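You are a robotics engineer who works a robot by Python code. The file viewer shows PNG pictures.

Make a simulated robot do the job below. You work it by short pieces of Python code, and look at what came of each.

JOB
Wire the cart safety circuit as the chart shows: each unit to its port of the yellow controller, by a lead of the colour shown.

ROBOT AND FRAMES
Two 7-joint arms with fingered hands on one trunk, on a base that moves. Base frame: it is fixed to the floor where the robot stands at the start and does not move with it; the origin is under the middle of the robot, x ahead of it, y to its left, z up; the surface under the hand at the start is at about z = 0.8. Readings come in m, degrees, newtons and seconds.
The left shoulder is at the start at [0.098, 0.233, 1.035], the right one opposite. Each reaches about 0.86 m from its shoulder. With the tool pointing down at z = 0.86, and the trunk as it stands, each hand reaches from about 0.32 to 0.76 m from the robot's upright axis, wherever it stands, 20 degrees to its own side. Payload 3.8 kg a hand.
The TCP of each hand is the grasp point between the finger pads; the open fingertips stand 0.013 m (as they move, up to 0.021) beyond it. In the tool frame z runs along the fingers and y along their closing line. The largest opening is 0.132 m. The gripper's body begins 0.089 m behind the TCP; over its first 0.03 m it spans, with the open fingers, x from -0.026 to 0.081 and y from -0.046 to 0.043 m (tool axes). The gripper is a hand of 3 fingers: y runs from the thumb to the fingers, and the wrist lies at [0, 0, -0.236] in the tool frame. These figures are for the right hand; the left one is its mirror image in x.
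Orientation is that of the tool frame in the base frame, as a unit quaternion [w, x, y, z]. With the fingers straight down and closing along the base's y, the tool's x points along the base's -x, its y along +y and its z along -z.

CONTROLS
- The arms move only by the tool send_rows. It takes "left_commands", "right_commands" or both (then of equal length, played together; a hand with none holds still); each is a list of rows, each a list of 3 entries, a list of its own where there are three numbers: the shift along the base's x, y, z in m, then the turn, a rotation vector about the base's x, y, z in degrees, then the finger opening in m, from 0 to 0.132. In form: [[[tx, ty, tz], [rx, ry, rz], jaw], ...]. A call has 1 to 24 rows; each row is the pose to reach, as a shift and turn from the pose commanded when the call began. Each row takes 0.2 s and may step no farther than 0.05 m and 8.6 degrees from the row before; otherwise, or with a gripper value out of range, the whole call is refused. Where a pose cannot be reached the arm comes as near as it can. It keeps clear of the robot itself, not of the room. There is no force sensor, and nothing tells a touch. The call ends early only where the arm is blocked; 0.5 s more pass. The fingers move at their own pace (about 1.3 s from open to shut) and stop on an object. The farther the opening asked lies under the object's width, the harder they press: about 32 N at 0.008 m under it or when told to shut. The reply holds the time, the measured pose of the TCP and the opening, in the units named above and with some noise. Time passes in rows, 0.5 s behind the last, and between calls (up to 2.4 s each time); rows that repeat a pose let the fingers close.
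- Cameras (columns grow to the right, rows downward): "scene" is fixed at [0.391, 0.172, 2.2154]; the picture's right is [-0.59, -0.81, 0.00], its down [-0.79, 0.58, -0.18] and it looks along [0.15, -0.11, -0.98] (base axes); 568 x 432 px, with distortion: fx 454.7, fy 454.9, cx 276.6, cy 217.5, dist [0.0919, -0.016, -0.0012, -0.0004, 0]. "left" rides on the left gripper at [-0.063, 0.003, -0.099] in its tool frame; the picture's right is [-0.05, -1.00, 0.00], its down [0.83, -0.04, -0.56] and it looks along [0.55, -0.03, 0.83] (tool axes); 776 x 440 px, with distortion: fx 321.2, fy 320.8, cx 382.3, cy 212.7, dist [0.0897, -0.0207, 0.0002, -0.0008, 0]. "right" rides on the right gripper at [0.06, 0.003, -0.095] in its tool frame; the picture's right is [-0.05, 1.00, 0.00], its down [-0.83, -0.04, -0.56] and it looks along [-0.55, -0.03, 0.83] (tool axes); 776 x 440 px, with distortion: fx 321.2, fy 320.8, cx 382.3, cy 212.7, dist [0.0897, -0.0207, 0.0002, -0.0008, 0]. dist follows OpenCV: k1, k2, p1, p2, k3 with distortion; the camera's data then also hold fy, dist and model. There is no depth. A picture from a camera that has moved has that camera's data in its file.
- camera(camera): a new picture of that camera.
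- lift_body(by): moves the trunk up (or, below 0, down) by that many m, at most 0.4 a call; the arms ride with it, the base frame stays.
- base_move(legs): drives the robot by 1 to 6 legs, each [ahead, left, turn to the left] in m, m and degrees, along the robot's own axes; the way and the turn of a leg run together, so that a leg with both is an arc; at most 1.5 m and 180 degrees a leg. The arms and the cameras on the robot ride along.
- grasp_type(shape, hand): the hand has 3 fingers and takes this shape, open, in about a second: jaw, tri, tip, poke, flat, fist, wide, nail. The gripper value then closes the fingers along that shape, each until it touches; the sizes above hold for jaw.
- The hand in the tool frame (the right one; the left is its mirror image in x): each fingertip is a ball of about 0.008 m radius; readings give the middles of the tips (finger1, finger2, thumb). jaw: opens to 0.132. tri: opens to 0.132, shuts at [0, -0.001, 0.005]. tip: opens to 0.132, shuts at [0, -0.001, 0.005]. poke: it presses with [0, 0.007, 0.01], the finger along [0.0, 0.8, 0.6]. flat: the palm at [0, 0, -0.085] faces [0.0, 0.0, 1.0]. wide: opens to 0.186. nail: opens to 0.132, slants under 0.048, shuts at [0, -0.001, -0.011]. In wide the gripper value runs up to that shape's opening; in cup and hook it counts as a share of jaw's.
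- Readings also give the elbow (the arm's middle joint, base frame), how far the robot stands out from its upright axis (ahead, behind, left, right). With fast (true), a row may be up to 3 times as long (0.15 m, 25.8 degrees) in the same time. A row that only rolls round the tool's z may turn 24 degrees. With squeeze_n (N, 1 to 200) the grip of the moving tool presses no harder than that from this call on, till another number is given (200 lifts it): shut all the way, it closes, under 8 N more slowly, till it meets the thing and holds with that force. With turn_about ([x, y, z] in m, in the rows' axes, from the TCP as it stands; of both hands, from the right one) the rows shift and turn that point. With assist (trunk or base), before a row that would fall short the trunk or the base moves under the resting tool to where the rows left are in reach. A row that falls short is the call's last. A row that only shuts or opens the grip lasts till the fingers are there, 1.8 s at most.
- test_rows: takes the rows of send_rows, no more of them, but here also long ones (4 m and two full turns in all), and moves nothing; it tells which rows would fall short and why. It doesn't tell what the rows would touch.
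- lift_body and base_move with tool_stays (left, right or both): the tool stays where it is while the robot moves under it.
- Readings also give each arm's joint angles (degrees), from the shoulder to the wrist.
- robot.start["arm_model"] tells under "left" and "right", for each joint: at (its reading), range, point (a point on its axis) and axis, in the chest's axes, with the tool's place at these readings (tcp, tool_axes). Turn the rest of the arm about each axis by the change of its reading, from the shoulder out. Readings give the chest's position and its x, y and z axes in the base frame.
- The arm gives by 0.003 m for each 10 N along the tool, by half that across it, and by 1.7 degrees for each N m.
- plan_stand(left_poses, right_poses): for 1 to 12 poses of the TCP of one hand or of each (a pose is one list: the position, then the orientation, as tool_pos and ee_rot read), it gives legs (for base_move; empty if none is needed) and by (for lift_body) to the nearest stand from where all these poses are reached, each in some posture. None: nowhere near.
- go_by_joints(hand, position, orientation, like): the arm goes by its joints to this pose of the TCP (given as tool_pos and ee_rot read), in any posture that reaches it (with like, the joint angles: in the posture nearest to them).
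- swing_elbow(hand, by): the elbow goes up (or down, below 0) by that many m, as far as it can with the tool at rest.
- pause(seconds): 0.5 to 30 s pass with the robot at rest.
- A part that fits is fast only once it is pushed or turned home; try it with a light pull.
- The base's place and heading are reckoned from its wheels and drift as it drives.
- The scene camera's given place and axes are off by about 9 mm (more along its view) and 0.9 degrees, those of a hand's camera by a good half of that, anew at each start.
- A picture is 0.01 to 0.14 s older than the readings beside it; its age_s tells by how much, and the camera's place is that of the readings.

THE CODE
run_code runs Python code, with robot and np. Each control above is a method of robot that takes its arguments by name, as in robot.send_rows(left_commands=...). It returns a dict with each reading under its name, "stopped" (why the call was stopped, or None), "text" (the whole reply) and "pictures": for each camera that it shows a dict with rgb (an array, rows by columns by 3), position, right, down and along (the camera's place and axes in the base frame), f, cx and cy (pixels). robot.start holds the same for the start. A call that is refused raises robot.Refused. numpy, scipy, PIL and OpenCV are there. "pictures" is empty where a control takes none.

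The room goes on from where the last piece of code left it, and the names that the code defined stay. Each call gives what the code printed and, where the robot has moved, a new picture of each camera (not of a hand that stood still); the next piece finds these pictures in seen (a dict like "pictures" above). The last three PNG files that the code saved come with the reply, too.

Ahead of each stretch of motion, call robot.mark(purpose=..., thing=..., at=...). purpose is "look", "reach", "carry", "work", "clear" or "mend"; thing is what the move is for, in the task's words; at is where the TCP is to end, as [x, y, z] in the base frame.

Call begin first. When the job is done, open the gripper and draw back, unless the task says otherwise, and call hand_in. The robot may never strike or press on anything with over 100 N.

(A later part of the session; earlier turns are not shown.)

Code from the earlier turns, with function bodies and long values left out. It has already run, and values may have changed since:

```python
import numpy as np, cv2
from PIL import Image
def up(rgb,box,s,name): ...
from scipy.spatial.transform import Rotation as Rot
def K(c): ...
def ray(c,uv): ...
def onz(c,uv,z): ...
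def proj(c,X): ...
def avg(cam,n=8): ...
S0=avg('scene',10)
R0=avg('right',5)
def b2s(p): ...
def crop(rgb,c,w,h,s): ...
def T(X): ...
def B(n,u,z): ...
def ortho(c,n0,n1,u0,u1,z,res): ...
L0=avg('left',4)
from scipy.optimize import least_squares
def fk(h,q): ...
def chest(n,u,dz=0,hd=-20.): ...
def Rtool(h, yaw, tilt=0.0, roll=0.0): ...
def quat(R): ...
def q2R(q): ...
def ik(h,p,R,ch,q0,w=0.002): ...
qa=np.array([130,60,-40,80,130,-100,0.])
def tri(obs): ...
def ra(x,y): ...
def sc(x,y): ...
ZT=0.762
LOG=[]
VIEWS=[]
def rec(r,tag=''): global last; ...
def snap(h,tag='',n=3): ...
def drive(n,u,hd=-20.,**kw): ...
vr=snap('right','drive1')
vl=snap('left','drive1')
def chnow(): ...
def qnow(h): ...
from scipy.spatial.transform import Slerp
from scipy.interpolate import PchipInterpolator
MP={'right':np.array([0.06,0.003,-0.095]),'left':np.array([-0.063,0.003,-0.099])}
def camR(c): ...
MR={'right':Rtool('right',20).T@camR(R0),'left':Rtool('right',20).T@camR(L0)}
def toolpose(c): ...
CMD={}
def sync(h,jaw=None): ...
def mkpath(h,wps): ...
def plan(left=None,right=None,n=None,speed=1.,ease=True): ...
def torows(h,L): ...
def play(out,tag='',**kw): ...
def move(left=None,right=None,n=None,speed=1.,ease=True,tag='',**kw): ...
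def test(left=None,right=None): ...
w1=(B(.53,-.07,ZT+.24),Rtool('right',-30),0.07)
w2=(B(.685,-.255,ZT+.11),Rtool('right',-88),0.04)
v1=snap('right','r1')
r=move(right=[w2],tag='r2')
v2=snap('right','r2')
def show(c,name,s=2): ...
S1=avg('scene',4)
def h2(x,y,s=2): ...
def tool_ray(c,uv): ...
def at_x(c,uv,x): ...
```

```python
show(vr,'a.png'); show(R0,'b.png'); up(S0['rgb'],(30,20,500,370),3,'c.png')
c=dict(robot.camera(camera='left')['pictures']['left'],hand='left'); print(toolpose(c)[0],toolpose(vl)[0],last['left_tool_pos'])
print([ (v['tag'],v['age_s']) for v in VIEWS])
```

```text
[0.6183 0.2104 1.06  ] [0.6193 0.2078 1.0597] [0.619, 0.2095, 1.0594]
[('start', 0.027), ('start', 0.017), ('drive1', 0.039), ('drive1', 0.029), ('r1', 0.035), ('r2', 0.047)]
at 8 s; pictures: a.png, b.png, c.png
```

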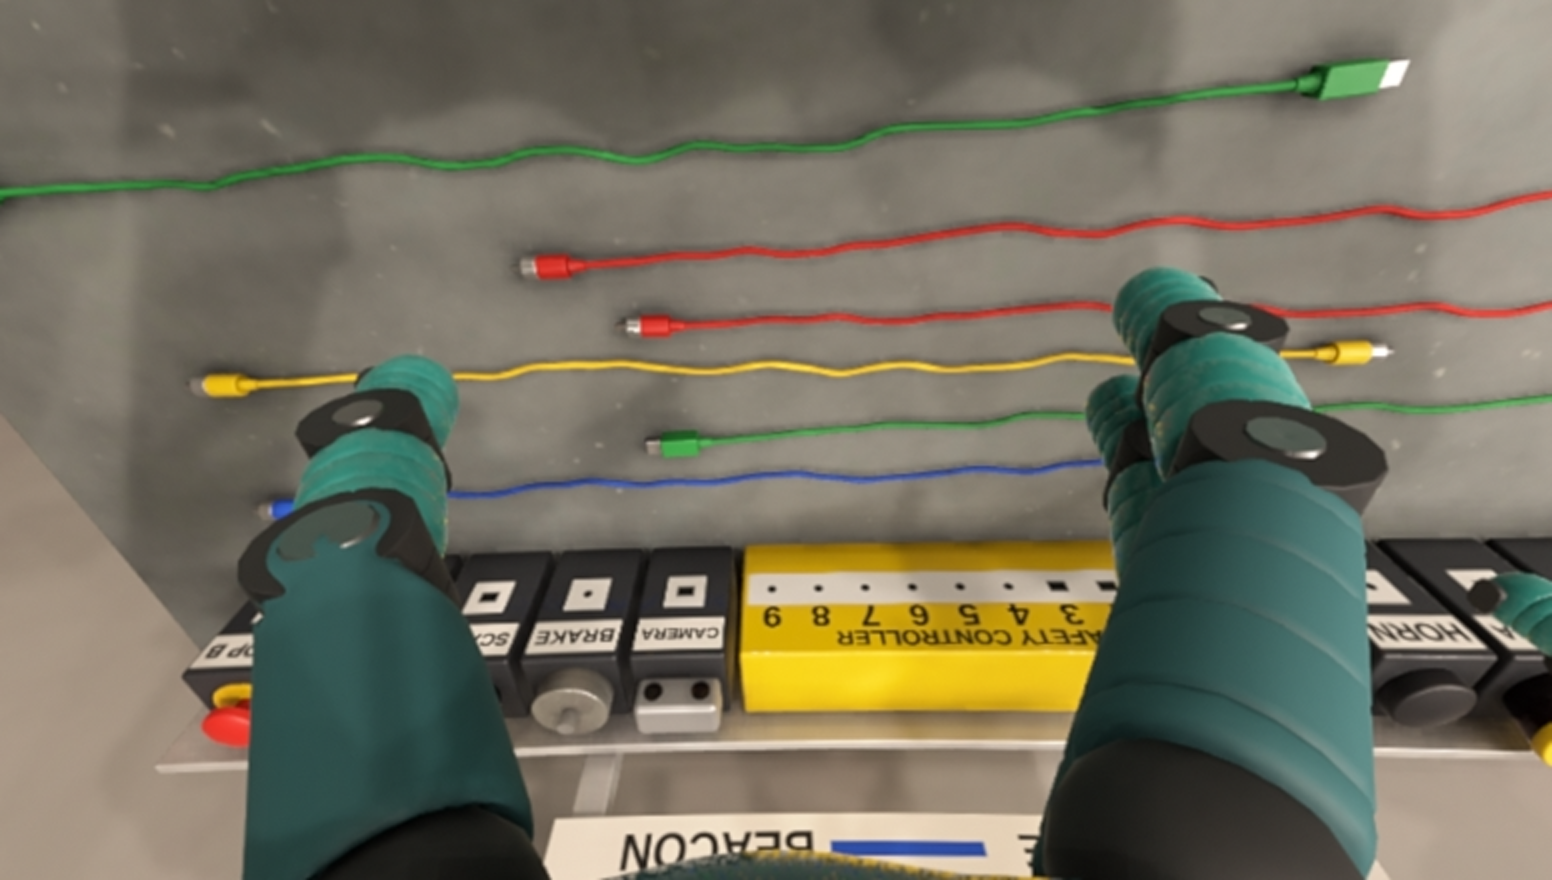

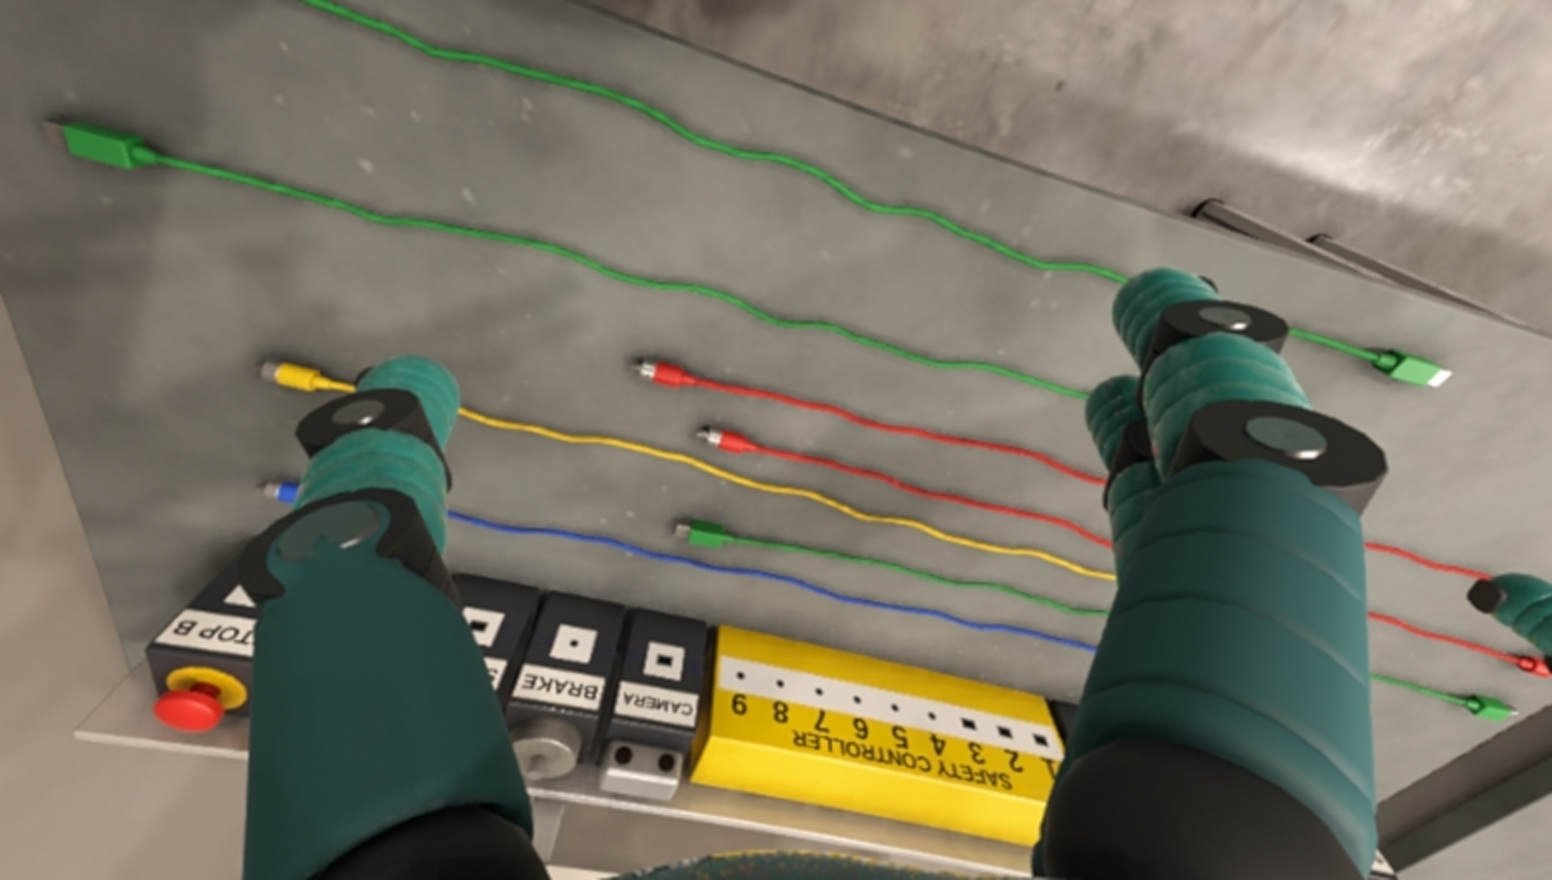

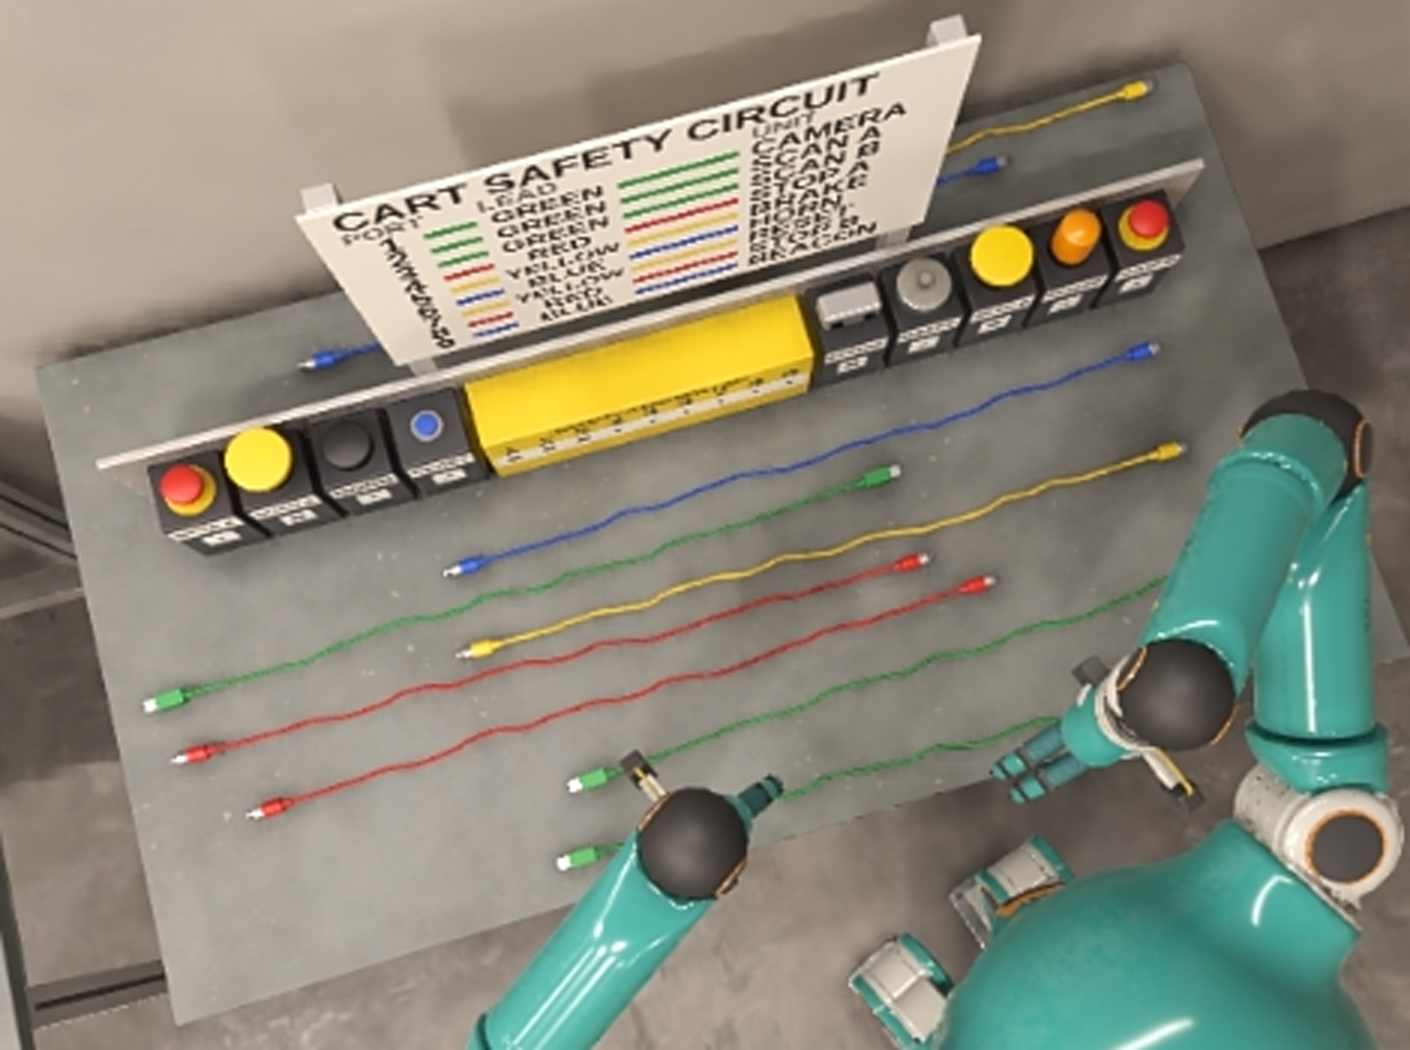

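```python
S0.update(hand='scene',tag='S0',stand=0)
OBS=[]  # (view, landmark, uv, sigma)
def addobs(v,d,s=2,sig=0.6,f=None):
    for k,p in d.items(): OBS.append((v,k,np.array(f(*p) if f else h2(*p,s)),sig))
addobs(vr,dict(p9=(771,589),p8=(818,588),p7=(865,587),p6=(912,587),p5=(960,586),p4=(1008,586),p3=(1058,585),CAMERA=(686,591),BRAKE=(588,594),SCANB=(489,597),cbr=(745,547),ctr=(741,653),cbk=(746,710),ptr=(158,767),yR=(223,385),r2R=(553,266),r1R=(655,326),g1R=(681,444),yL=(1354,351),g2L=(1352,80),sA=(167,130),sB=(269,127),sC=(233,27),sD=(119,76)))
addobs(R0,dict(p9=(740,676),p8=(780,683),p7=(819,692),p6=(857,700),p5=(894,707),p4=(932,716),p3=(968,723),p2=(1005,732),p1=(1041,740),CAMERA=(664,660),BRAKE=(574,643),SCANB=(481,626),cbr=(721,626),ctr=(708,737),cbk=(691,780),ptr=(76,735),yR=(295,377),r2R=(669,375),r1R=(734,442),g1R=(706,534),g2R=(100,145),sA=(392,175),sB=(465,194),sC=(528,110),sD=(393,128),g3L=(1415,370),g1L=(1490,708)))
addobs(v1,dict(p9=(1323,367),p8=(1428,325),p7=(1541,279),BRAKE=(993,498),SCANB=(860,553),BEACON=(743,602),STOPB=(640,647),cbr=(1203,345),ctr=(1365,472),cbk=(1389,581),g1R=(1049,202),blueR=(595,537),g2R=(142,290),sA=(146,78),sB=(260,69),ptr=(598,873),bl1=(795,664),bl2=(792,620),bp1=(766,573),bp2=(766,613),bp3=(724,591)))
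addobs(v2,dict(BEACON=(1032,193),bl1=(1309,15),bl2=(1171,8),bp1=(1027,97),bp2=(1094,123),bp3=(990,243),blueR=(736,394),yR=(362,366)))
addobs(v2,dict(g2R=(45,562)),sig=2)
addobs(S0,dict(blueL=(467,567),blueR=(1140,351),g1L=(170,699),g1R=(878,476),yL=(483,648),yR=(1166,453),r1L=(199,753),r1R=(908,563),r2L=(273,807),r2R=(973,585),g2L=(594,779),g3L=(582,857),cbr=(808,391),ctr=(812,353),cbk=(795,294),ptr=(1203,163),p9=(790,382),CAMERA=(851,365),BRAKE=(926,346),SCANB=(991,326),BEACON=(1064,304),STOPB=(1135,282)),f=lambda x,y:b2s([(x,y)])[0],sig=0.5)
addobs(vl,dict(r2L=(69,91),g2L=(384,176),g3L=(357,222),yL=(314,5)),s=1,sig=0.8)
LMZ={k:0.0075 for k in 'blueL blueR g1L g1R yL yR r1L r1R r2L r2R g2L g2R g3L'.split()}; LMZ.update(sA=0,sB=0,sC=0,sD=0,cbr=0)
FACE=set('p1 p2 p3 p4 p5 p6 p7 p8 p9 CAMERA BRAKE SCANB BEACON STOPB bl1 bl2 bp1 bp2 bp3 cbr ctr'.split())
TIPS=[]
def fixcam(c,mount,drift=np.zeros(3),dp=np.zeros(6)):
    # mount: translation and rotation in the camera's own axes
    R=camR(c); p=np.array(c['position'])+R@mount[:3]+dp[:3]; R=Rot.from_rotvec(dp[3:]).as_matrix()@R@Rot.from_rotvec(mount[3:]).as_matrix()
    if np.any(drift):
        o=B(0.12,0.22,0); Rz=Rot.from_rotvec([0,0,drift[2]]).as_matrix(); p=o+Rz@(p-o)+[drift[0],drift[1],0]; R=Rz@R
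    d=dict(c); d.update(position=p,right=R[:,0],down=R[:,1],along=R[:,2]); return d
def fproj(c,X):
    Y=(np.atleast_2d(X)-c['position'])@np.array([c['right'],c['down'],c['along']]).T
    x=Y[:,0]/Y[:,2]; y=Y[:,1]/Y[:,2]; r2=x*x+y*y; k1,k2,p1,p2,k3=c['dist']; g=1+k1*r2+k2*r2*r2
    return np.stack([c['f']*(x*g+2*p1*x*y+p2*(r2+2*x*x))+c['cx'],c['fy']*(y*g+p1*(r2+2*y*y)+2*p2*x*y)+c['cy']],1)
def BA(verbose=True):
    global MOUNT,LM,DRIFT,DP,GEO
    vs=[]; 
    for o in OBS:
        if not any(o[0] is v for v in vs): vs.append(o[0])
    names=sorted({o[1] for o in OBS}); stands=sorted({v['stand'] for v in vs if v['hand']!='scene'}-{1})
    X0=[]
    for k in names:
        ob=[(o[0],o[2]) for o in OBS if o[1]==k]
        X0.append(LM[k] if k in LM else (tri(ob)[0] if len(ob)>1 else onz(ob[0][0],[ob[0][1]],0.79 if k in LMZ else .83)[0]))
    x0=np.r_[np.zeros(18),[.78,.74,0,0.83],np.zeros(3*len(stands)+6*len(vs)),np.ravel(X0)]
    by=[[o for o in OBS if o[0] is v] for v in vs]
    def unpack(x):
        M=dict(zip(('right','left','scene'),x[:18].reshape(3,6))); g=x[18:22]; i=22
        D=dict(zip(stands,x[i:i+3*len(stands)].reshape(-1,3))); D[1]=np.zeros(3); i+=3*len(stands)
        return M,g,D,x[i:i+6*len(vs)].reshape(-1,6),dict(zip(names,x[i+6*len(vs):].reshape(-1,3)))
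    def f(x):
        M,g,D,dp,X=unpack(x); r=[]
        for v,ob,d in zip(vs,by,dp):
            c=fixcam(v,M[v['hand']],D[v['stand']] if v['hand']!='scene' else np.zeros(3),d)
            r.append(((fproj(c,np.array([X[o[1]] for o in ob]))-[o[2] for o in ob])/np.array([o[3] for o in ob])[:,None]).ravel())
        for v,P3,uv,s in TIPS:
            p,R=toolpose(v); r.append((fproj(fixcam(v,M[v['hand']]),p+R@P3)[0]-uv)/s)
        r.append((dp/[.001,.001,.001,.002,.002,.002]).ravel())
        for h in M: r.append(M[h]/(np.array([.004,.004,.008,.007,.007,.007])*(1.7 if h=='scene' else 1)))
        for s in stands: r.append(D[s]/[.008,.008,.01])
        for k in names:
            t=T(X[k])
            if k in LMZ: r.append([(t[2]-g[0]-LMZ[k])/(0.001 if LMZ[k] else 0.0005)])
            if k in FACE: r.append([(t[0]-g[1]-g[2]*(t[1]-.22))/0.0005])
            if k in HOLES: r.append([(t[2]-g[3])/0.0003])
        return np.concatenate(r)
    s=least_squares(f,x0,x_scale=0.002,loss='soft_l1',f_scale=2)
    MOUNT,GEO,DRIFT,dp,LM=unpack(s.x); sd=np.sqrt(np.diag(np.linalg.inv(s.jac.T@s.jac)))
    for v,d in zip(vs,dp): v['dp']=d
    if verbose:
        print('cost',s.cost,'geo',GEO,sd[18:22],'drift',DRIFT)
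        for i,h in enumerate(MOUNT): print(h,(MOUNT[h][:3]*1e3).round(1),np.degrees(MOUNT[h][3:]).round(2),'sd',(sd[6*i:6*i+3]*1e3).round(1),np.degrees(sd[6*i+3:6*i+6]).round(2))
        for v,ob in zip(vs,by):
            c=cal(v); e=np.linalg.norm(fproj(c,np.array([LM[o[1]] for o in ob]))-[o[2] for o in ob],axis=1)
            print(v['hand'],v['tag'],'rms %.2f'%np.sqrt((e**2).mean()),[(o[1],round(x,1)) for o,x in zip(ob,e) if x>1.3],(v['dp'][:3]*1e3).round(1),np.degrees(v['dp'][3:]).round(2))
def cal(v): return fixcam(v,MOUNT[v['hand']],DRIFT.get(v['stand'],np.zeros(3)) if v['hand']!='scene' else np.zeros(3),v.get('dp',np.zeros(6)))
HOLES=set('p1 p2 p3 p4 p5 p6 p7 p8 p9 CAMERA BRAKE SCANB BEACON STOPB STOPA SCANA HORN RESET'.split()); LM={}
BA()
for k,v in LM.items(): print(k,T(v))
def drawtips(v,name,s=3,box=(200,110,580,260)):
    c=fixcam(v,MOUNT[v['hand']]); p,R=toolpose(v); x0,y0,x1,y1=box
    im=cv2.resize(v['rgb'][y0:y1,x0:x1],None,fx=s,fy=s,interpolation=cv2.INTER_CUBIC)
    for t in LOG[v['log']][v['hand']+'_fingertips']:
        X=p+R@t; d=X-c['position']; L=np.linalg.norm(d); d/=L; a=np.cross(d,[.3,.5,.2]); a/=np.linalg.norm(a); b=np.cross(d,a)
        an=np.linspace(0,6.3,30)[:,None]; q=fproj(c,X+0.008*(np.cos(an)*a+np.sin(an)*b))
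        cv2.polylines(im,[np.int32(((q-[x0,y0])+.5)*s-.5)],True,(255,0,0),1)
    if name: Image.fromarray(im).save(name)
    return im
Image.fromarray(np.vstack([drawtips(v,None,3,(150,110,650,260)) for v in (v2,v1,vr)])).save('a.png')
```

```text
cost 670.9578133122427 geo [0.7996 0.734  0.0228 0.8479] [0.0051 0.003  0.0052 0.0051] drift {0: array([-0.0099, -0.0088,  0.0041]), 1: array([0., 0., 0.])}
right [  1.5  -2.  -13.5] [-0.93 -0.52  0.15] sd [1.9 2.9 4.2] [0.16 0.18 0.23]
left [-4.2 -2.3  2.4] [ 0.03 -0.04 -0.44] sd [3.3 3.5 4.7] [0.36 0.33 0.34]
scene [  6.3   2.3 -13.6] [-0.47  0.76  0.94] sd [6.4 6.2 7.3] [0.28 0.28 0.28]
right drive1 rms 4.01 [('sA', np.float64(1.5)), ('sB', np.float64(9.3)), ('sC', np.float64(7.6)), ('sD', np.float64(15.3))] [-0.6 -1.1  0.6] [-0.1  -0.04  0.13]
right start rms 3.20 [('ctr', np.float64(2.2)), ('yR', np.float64(1.6)), ('r2R', np.float64(1.8)), ('g1R', np.float64(1.6)), ('g2R', np.float64(4.5)), ('sA', np.float64(8.1)), ('sB', np.float64(2.1)), ('sC', np.float64(12.8)), ('sD', np.float64(1.9))] [-0.1 -0.1  0.2] [0.11 0.11 0.02]
right r1 rms 15.58 [('g2R', np.float64(4.2)), ('sA', np.float64(53.5)), ('sB', np.float64(47.0)), ('ptr', np.float64(1.5))] [ 1.3  1.5 -2.2] [-0.06 -0.03 -0.26]
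right r2 rms 0.26 [] [-0.4 -0.3  0.9] [-0.01  0.04  0.01]
scene S0 rms 0.64 [] [-0.1 -0.1  0.1] [-0.    0.02 -0.03]
left drive1 rms 0.98 [('g2L', np.float64(1.6))] [ 0.2  0.2 -0.1] [ 0.02 -0.01  0.02]
BEACON [ 0.7238 -0.2161  0.8478]
BRAKE [ 0.7275 -0.0598  0.8479]
CAMERA [0.7294 0.0184 0.8479]
SCANB [ 0.7257 -0.1372  0.8479]
STOPB [ 0.7223 -0.2954  0.8479]
bl1 [ 0.7248 -0.1827  0.9016]
bl2 [ 0.7248 -0.1832  0.8743]
blueL [0.6489 0.469  0.8071]
blueR [ 0.6603 -0.2911  0.8064]
bp1 [ 0.7243 -0.2006  0.832 ]
bp2 [ 0.7245 -0.2002  0.8628]
bp3 [ 0.7237 -0.2322  0.8318]
cbk [0.7972 0.0642 0.9086]
cbr [0.7308 0.065  0.8001]
ctr [0.7305 0.0656 0.9071]
g1L [0.6027 0.7929 0.8072]
g1R [0.6142 0.0244 0.8066]
g2L [0.3986 0.4035 0.8078]
g2R [ 0.4189 -0.3585  0.8057]
g3L [0.3237 0.4362 0.8063]
p1 [0.7378 0.3886 0.8479]
p2 [0.7369 0.3507 0.8479]
p3 [0.7359 0.312  0.8478]
p4 [0.7352 0.2745 0.8479]
p5 [0.7343 0.2369 0.8478]
p6 [0.7336 0.1996 0.8479]
p7 [0.7326 0.1613 0.8478]
p8 [0.7319 0.1251 0.8479]
p9 [0.731 0.088 0.848]
ptr [ 0.7932 -0.3648  0.9319]
r1L [0.5426 0.7773 0.8071]
r1R [0.5143 0.0205 0.8064]
r2L [0.4683 0.7208 0.807 ]
r2R [ 0.4708 -0.0376  0.806 ]
sA [ 0.3906 -0.2284  0.7999]
sB [ 0.3894 -0.1831  0.7994]
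sC [ 0.3372 -0.162   0.7996]
sD [ 0.3635 -0.2203  0.8   ]
yL [0.5607 0.4762 0.8072]
yR [ 0.5468 -0.2802  0.8063]
at 8 s; pictures: a.png
```

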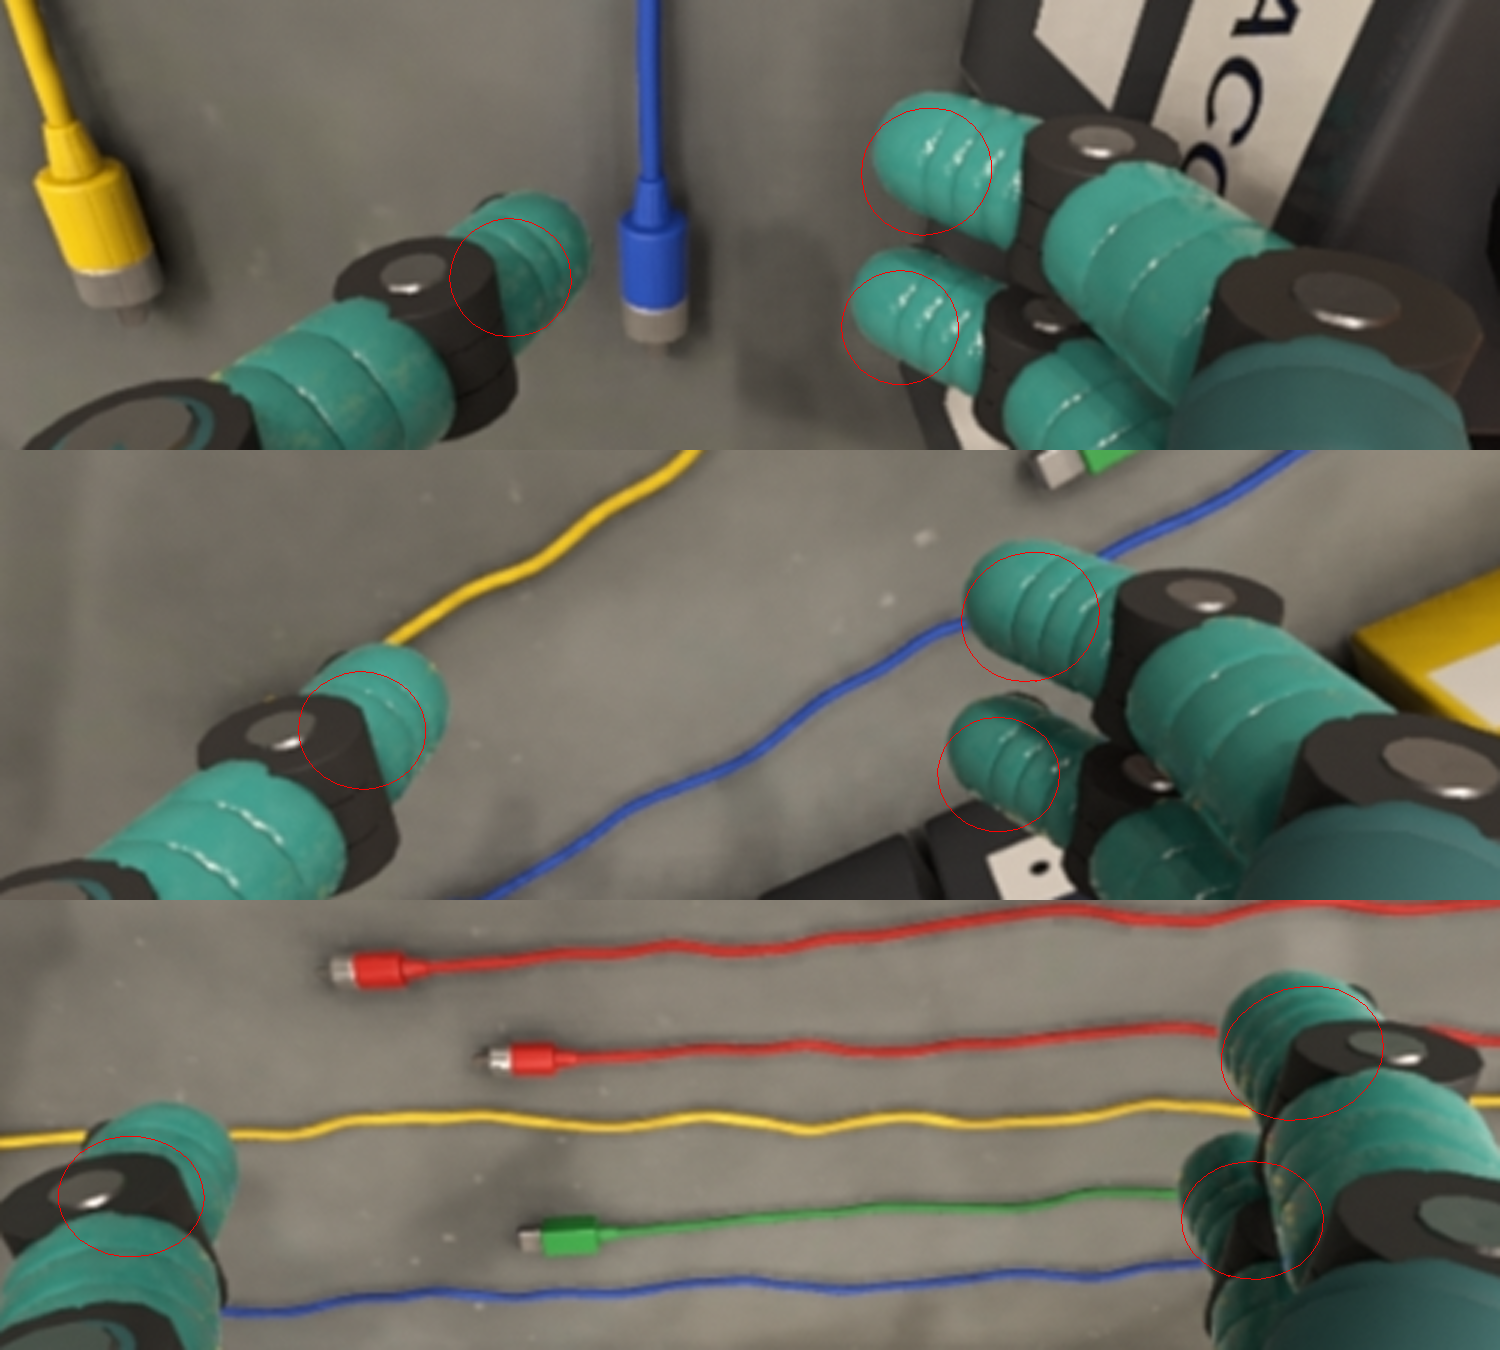

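```python
OBS=[o for o in OBS if o[1] not in('sA','sB','sC','sD') and not (o[1]=='g2R' and o[0] is R0)]
def f3(x,y): return np.array([150+(x+.5)/3-.5,110+(y%450+.5)/3-.5])
for v,pts in ((v2,[(934,153),(905,300),(530,250)]),(v1,[(1028,601),(1001,748),(388,703)]),(vr,[(1297,1035),(1245,1188),(165,1163)])):
    for t,p in zip(LOG[v['log']]['right_fingertips'],pts): TIPS.append((v,np.array(t),f3(*p),3. if v is not vr else 5.))
BA()
for k,v in LM.items(): print(k,T(v))
Image.fromarray(np.vstack([drawtips(v,None,3,(150,110,650,260)) for v in (v2,v1,vl)])).save('a.png')
```

```text
cost 40.957820891632664 geo [0.8044 0.7298 0.0183 0.8527] [0.0019 0.002  0.004  0.0019] drift {0: array([-0.0053, -0.0012, -0.0072]), 1: array([0., 0., 0.])}
right [ -0.5   2.8 -17.6] [-0.41 -0.46 -0.17] sd [0.6 0.6 1.3] [0.14 0.15 0.18]
left [-3.5 -0.1  3.3] [-0.08 -0.07 -0.32] sd [2.7 2.8 2.9] [0.34 0.32 0.3 ]
scene [ -0.7   3.  -10.4] [-0.46  1.1   0.96] sd [5.7 6.2 4.9] [0.27 0.26 0.23]
right drive1 rms 0.38 [] [-0.2 -0.3  0.7] [-0.07 -0.07 -0.05]
right start rms 0.53 [('ctr', np.float64(1.3))] [-0.1 -0.  -0.3] [ 0.04 -0.   -0.01]
right r1 rms 0.38 [] [ 0.5 -0.3 -1.1] [0.04 0.07 0.08]
right r2 rms 0.18 [] [-0.2  0.3  0.6] [ 0.    0.02 -0.03]
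scene S0 rms 0.54 [] [-0.   0.1  0. ] [-0.01  0.02 -0.03]
left drive1 rms 0.69 [] [ 0.   0.2 -0. ] [0.02 0.   0.02]
BEACON [ 0.7216 -0.2157  0.8527]
BRAKE [ 0.7245 -0.0598  0.8527]
CAMERA [0.726  0.0185 0.8527]
SCANB [ 0.723  -0.1369  0.8527]
STOPB [ 0.7205 -0.2944  0.8528]
bl1 [ 0.7224 -0.1827  0.9071]
bl2 [ 0.7224 -0.183   0.8799]
blueL [0.6465 0.4661 0.8119]
blueR [ 0.6583 -0.2904  0.8116]
bp1 [ 0.7219 -0.2     0.8374]
bp2 [ 0.7222 -0.1998  0.8682]
bp3 [ 0.7215 -0.2315  0.8371]
cbk [0.7942 0.0642 0.9125]
cbr [0.7272 0.0646 0.8048]
ctr [0.7271 0.0649 0.9119]
g1L [0.6027 0.786  0.8111]
g1R [0.6115 0.0235 0.8112]
g2L [0.3966 0.4027 0.8125]
g2R [ 0.4185 -0.3578  0.8117]
g3L [0.3244 0.4352 0.812 ]
p1 [0.7328 0.3841 0.8527]
p2 [0.7321 0.347  0.8527]
p3 [0.7313 0.3097 0.8527]
p4 [0.7307 0.2726 0.8527]
p5 [0.73   0.2353 0.8527]
p6 [0.7294 0.1985 0.8528]
p7 [0.7285 0.161  0.8526]
p8 [0.7279 0.1246 0.8527]
p9 [0.7273 0.0875 0.8528]
ptr [ 0.7929 -0.3645  0.935 ]
r1L [0.541  0.772  0.8119]
r1R [0.5122 0.0208 0.8119]
r2L [0.4671 0.716  0.8118]
r2R [ 0.469  -0.0373  0.8116]
yL [0.5579 0.4743 0.8121]
yR [ 0.5449 -0.2799  0.8115]
at 8 s; pictures: a.png
```

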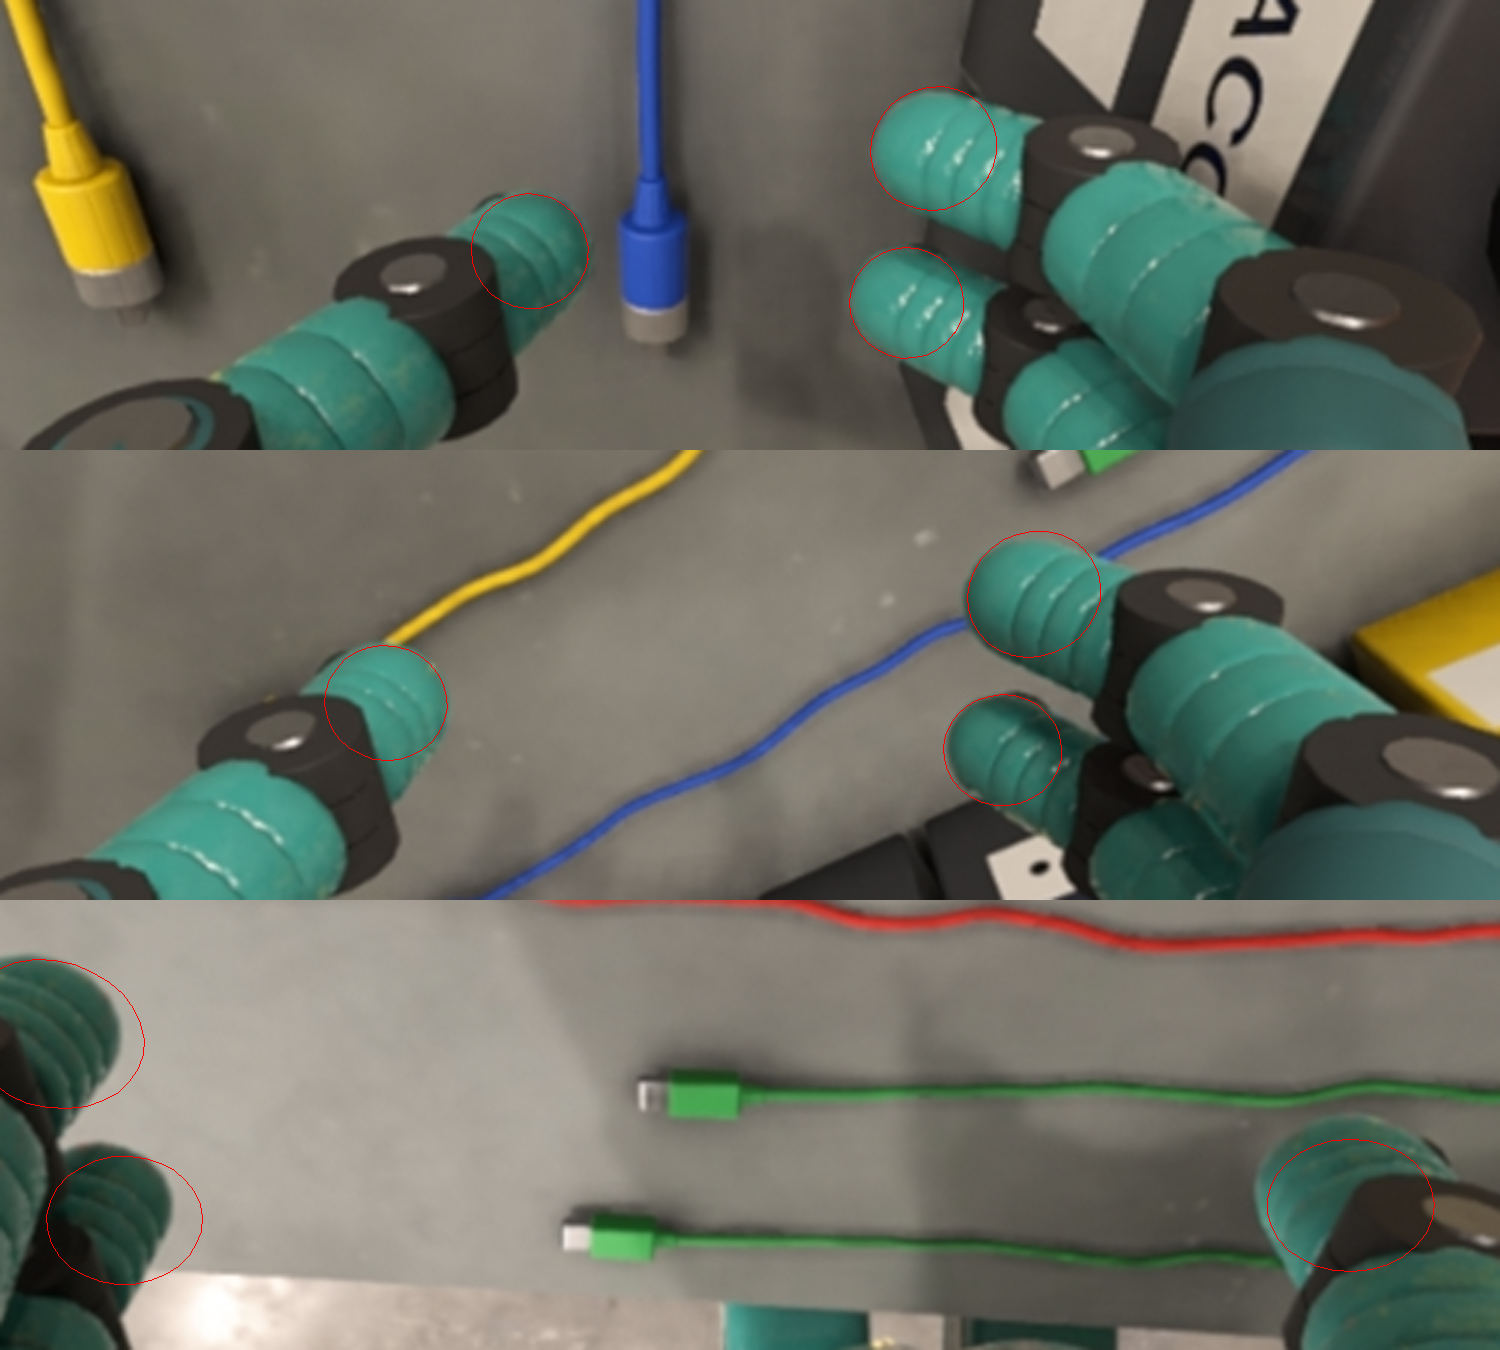

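```python
ZT=0.803
ch=chnow(); tgt=B(.49,.44,1.0); Rt=Rtool('left',55)
q1,e,el=ik('left',tgt,Rt,ch,qa); print(q1.round(),e)
q0=qnow('left'); mx=0
for s in np.linspace(0,1,21):
    p,R,pts=fk('left',q0+(q1-q0)*s); P_=ch[0]+ch[1]@p; R_=ch[1]@R
    tips=T([P_+R_@[0,y,.013] for y in(-.084,.084)]); mx=max(mx,tips[:,0].max())
print('max n',mx)
assert mx<0.74 and e<1e-2
robot.mark(purpose='reach',thing='left plug of the front blue lead',at=(LM['blueL']+[0,0,.005]).tolist())
try:
    r=rec(robot.go_by_joints(hand='left',position=tgt.tolist(),orientation=quat(Rt),like=q1.tolist()),'flip'); print(r['text'])
    CMD['left']=[tgt,Rt,0.132]
    l1=snap('left','l1'); show(l1,'a.png')
except robot.Refused as ex: print('refused',ex)
```

```text
[ 136.   88.  -67.  124.  123. -103.   37.] 4.1771458719606845e-05
max n 0.7013243096852475
clock: 15.6
left_tool_pos: [0.6099, 0.2462, 1.0005]
left_ee_rot: [0.001, 0.953, 0.303, 0.0]
left_opening: 0.1319
left_shape: jaw
left_fingertips: [[-0.0121, 0.0742, 0.0051], [0.0126, 0.0735, 0.0053], [0.0008, -0.0754, 0.0042]]
left_joint angles: [134.5, 88.5, -65.0, 124.6, 123.6, -103.9, 37.6]
left_elbow: [0.5942, 0.531, 1.1498]
right_tool_pos: [0.5423, -0.4603, 0.8794]
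right_ee_rot: [0.021, 0.799, 0.601, 0.01]
right_opening: 0.0343
right_shape: jaw
right_fingertips: [[0.0127, 0.0252, 0.005], [-0.0122, 0.0236, 0.0045], [-0.0002, -0.0251, 0.0047]]
right_joint angles: [109.6, 93.0, -72.0, 81.7, 99.9, -91.3, 11.4]
right_elbow: [0.2421, -0.4045, 1.0897]
trunk travel left (down, up): [-0.325, 0.156]
robot x, y, heading: [0.1837, 0.1618, -20.2]
stands out: [0.615, 0.284, 0.551, 0.581]
chest position: [0.231, 0.1474, 1.0248]
chest axes: [[0.8055, -0.2952, -0.5139], [0.3439, 0.939, -0.0004], [0.4826, -0.1764, 0.8579]]
at 16 s; pictures: scene, left, a.png
```

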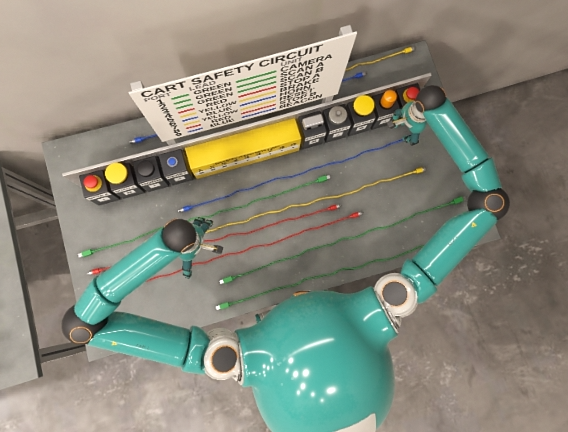

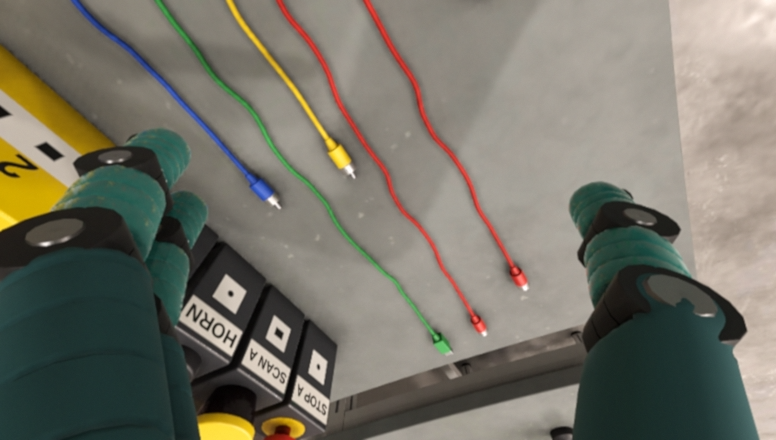

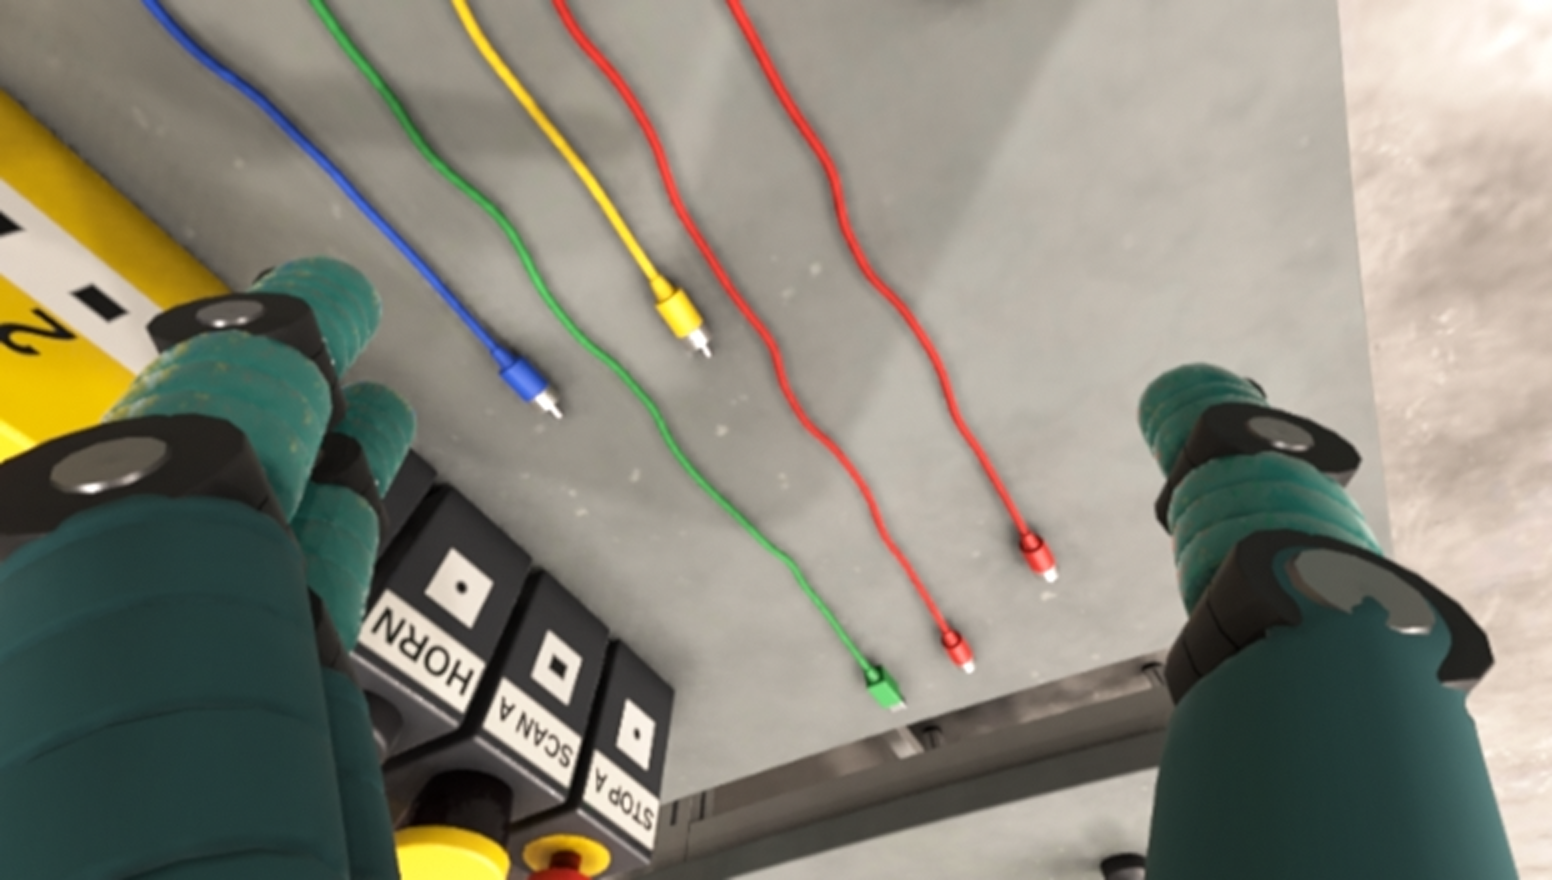

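```python
addobs(l1,dict(blueL=(524,379),yL=(680,312),r2L=(1038,555),r1L=(958,649),g1L=(883,688),p1=(100,303),HORN=(461,587),SCANA=(558,667),STOPA=(637,734)))
FACE|={'HORN','SCANA','STOPA','RESET'}
YP=-1.0
wl=[(B(.615,.435,ZT+.11),Rtool('left',85),0.04)]
wr=[(B(.655,-.275,ZT+.055),Rtool('right',-90),0.03)]
r=move(left=wl,right=wr,tag='pre1'); print(r['left_fingertips'],r['right_fingertips'])
l2=snap('left','l2'); v3=snap('right','r3'); show(l2,'a.png'); show(v3,'b.png')
```

```text
pre1 left rows 5 cmd [0.615 0.435 0.913] read [0.6148 0.4347 0.912 ] open 0.0607 q [124.  78. -73. 107. 106. -96.  54.]
pre1 right rows 5 cmd [ 0.655 -0.275  0.858] read [ 0.6594 -0.275   0.8558] open 0.0296 q [106.  93. -73.  77. 101. -91.  10.]
[[-0.0118, 0.0327, 0.0062], [0.0122, 0.0327, 0.0053], [-0.0004, -0.044, 0.0037]] [[0.0119, 0.0222, 0.0052], [-0.0123, 0.0224, 0.0048], [0.0002, -0.0238, 0.0042]]
at 17 s; pictures: scene, right, left, a.png, b.png
```

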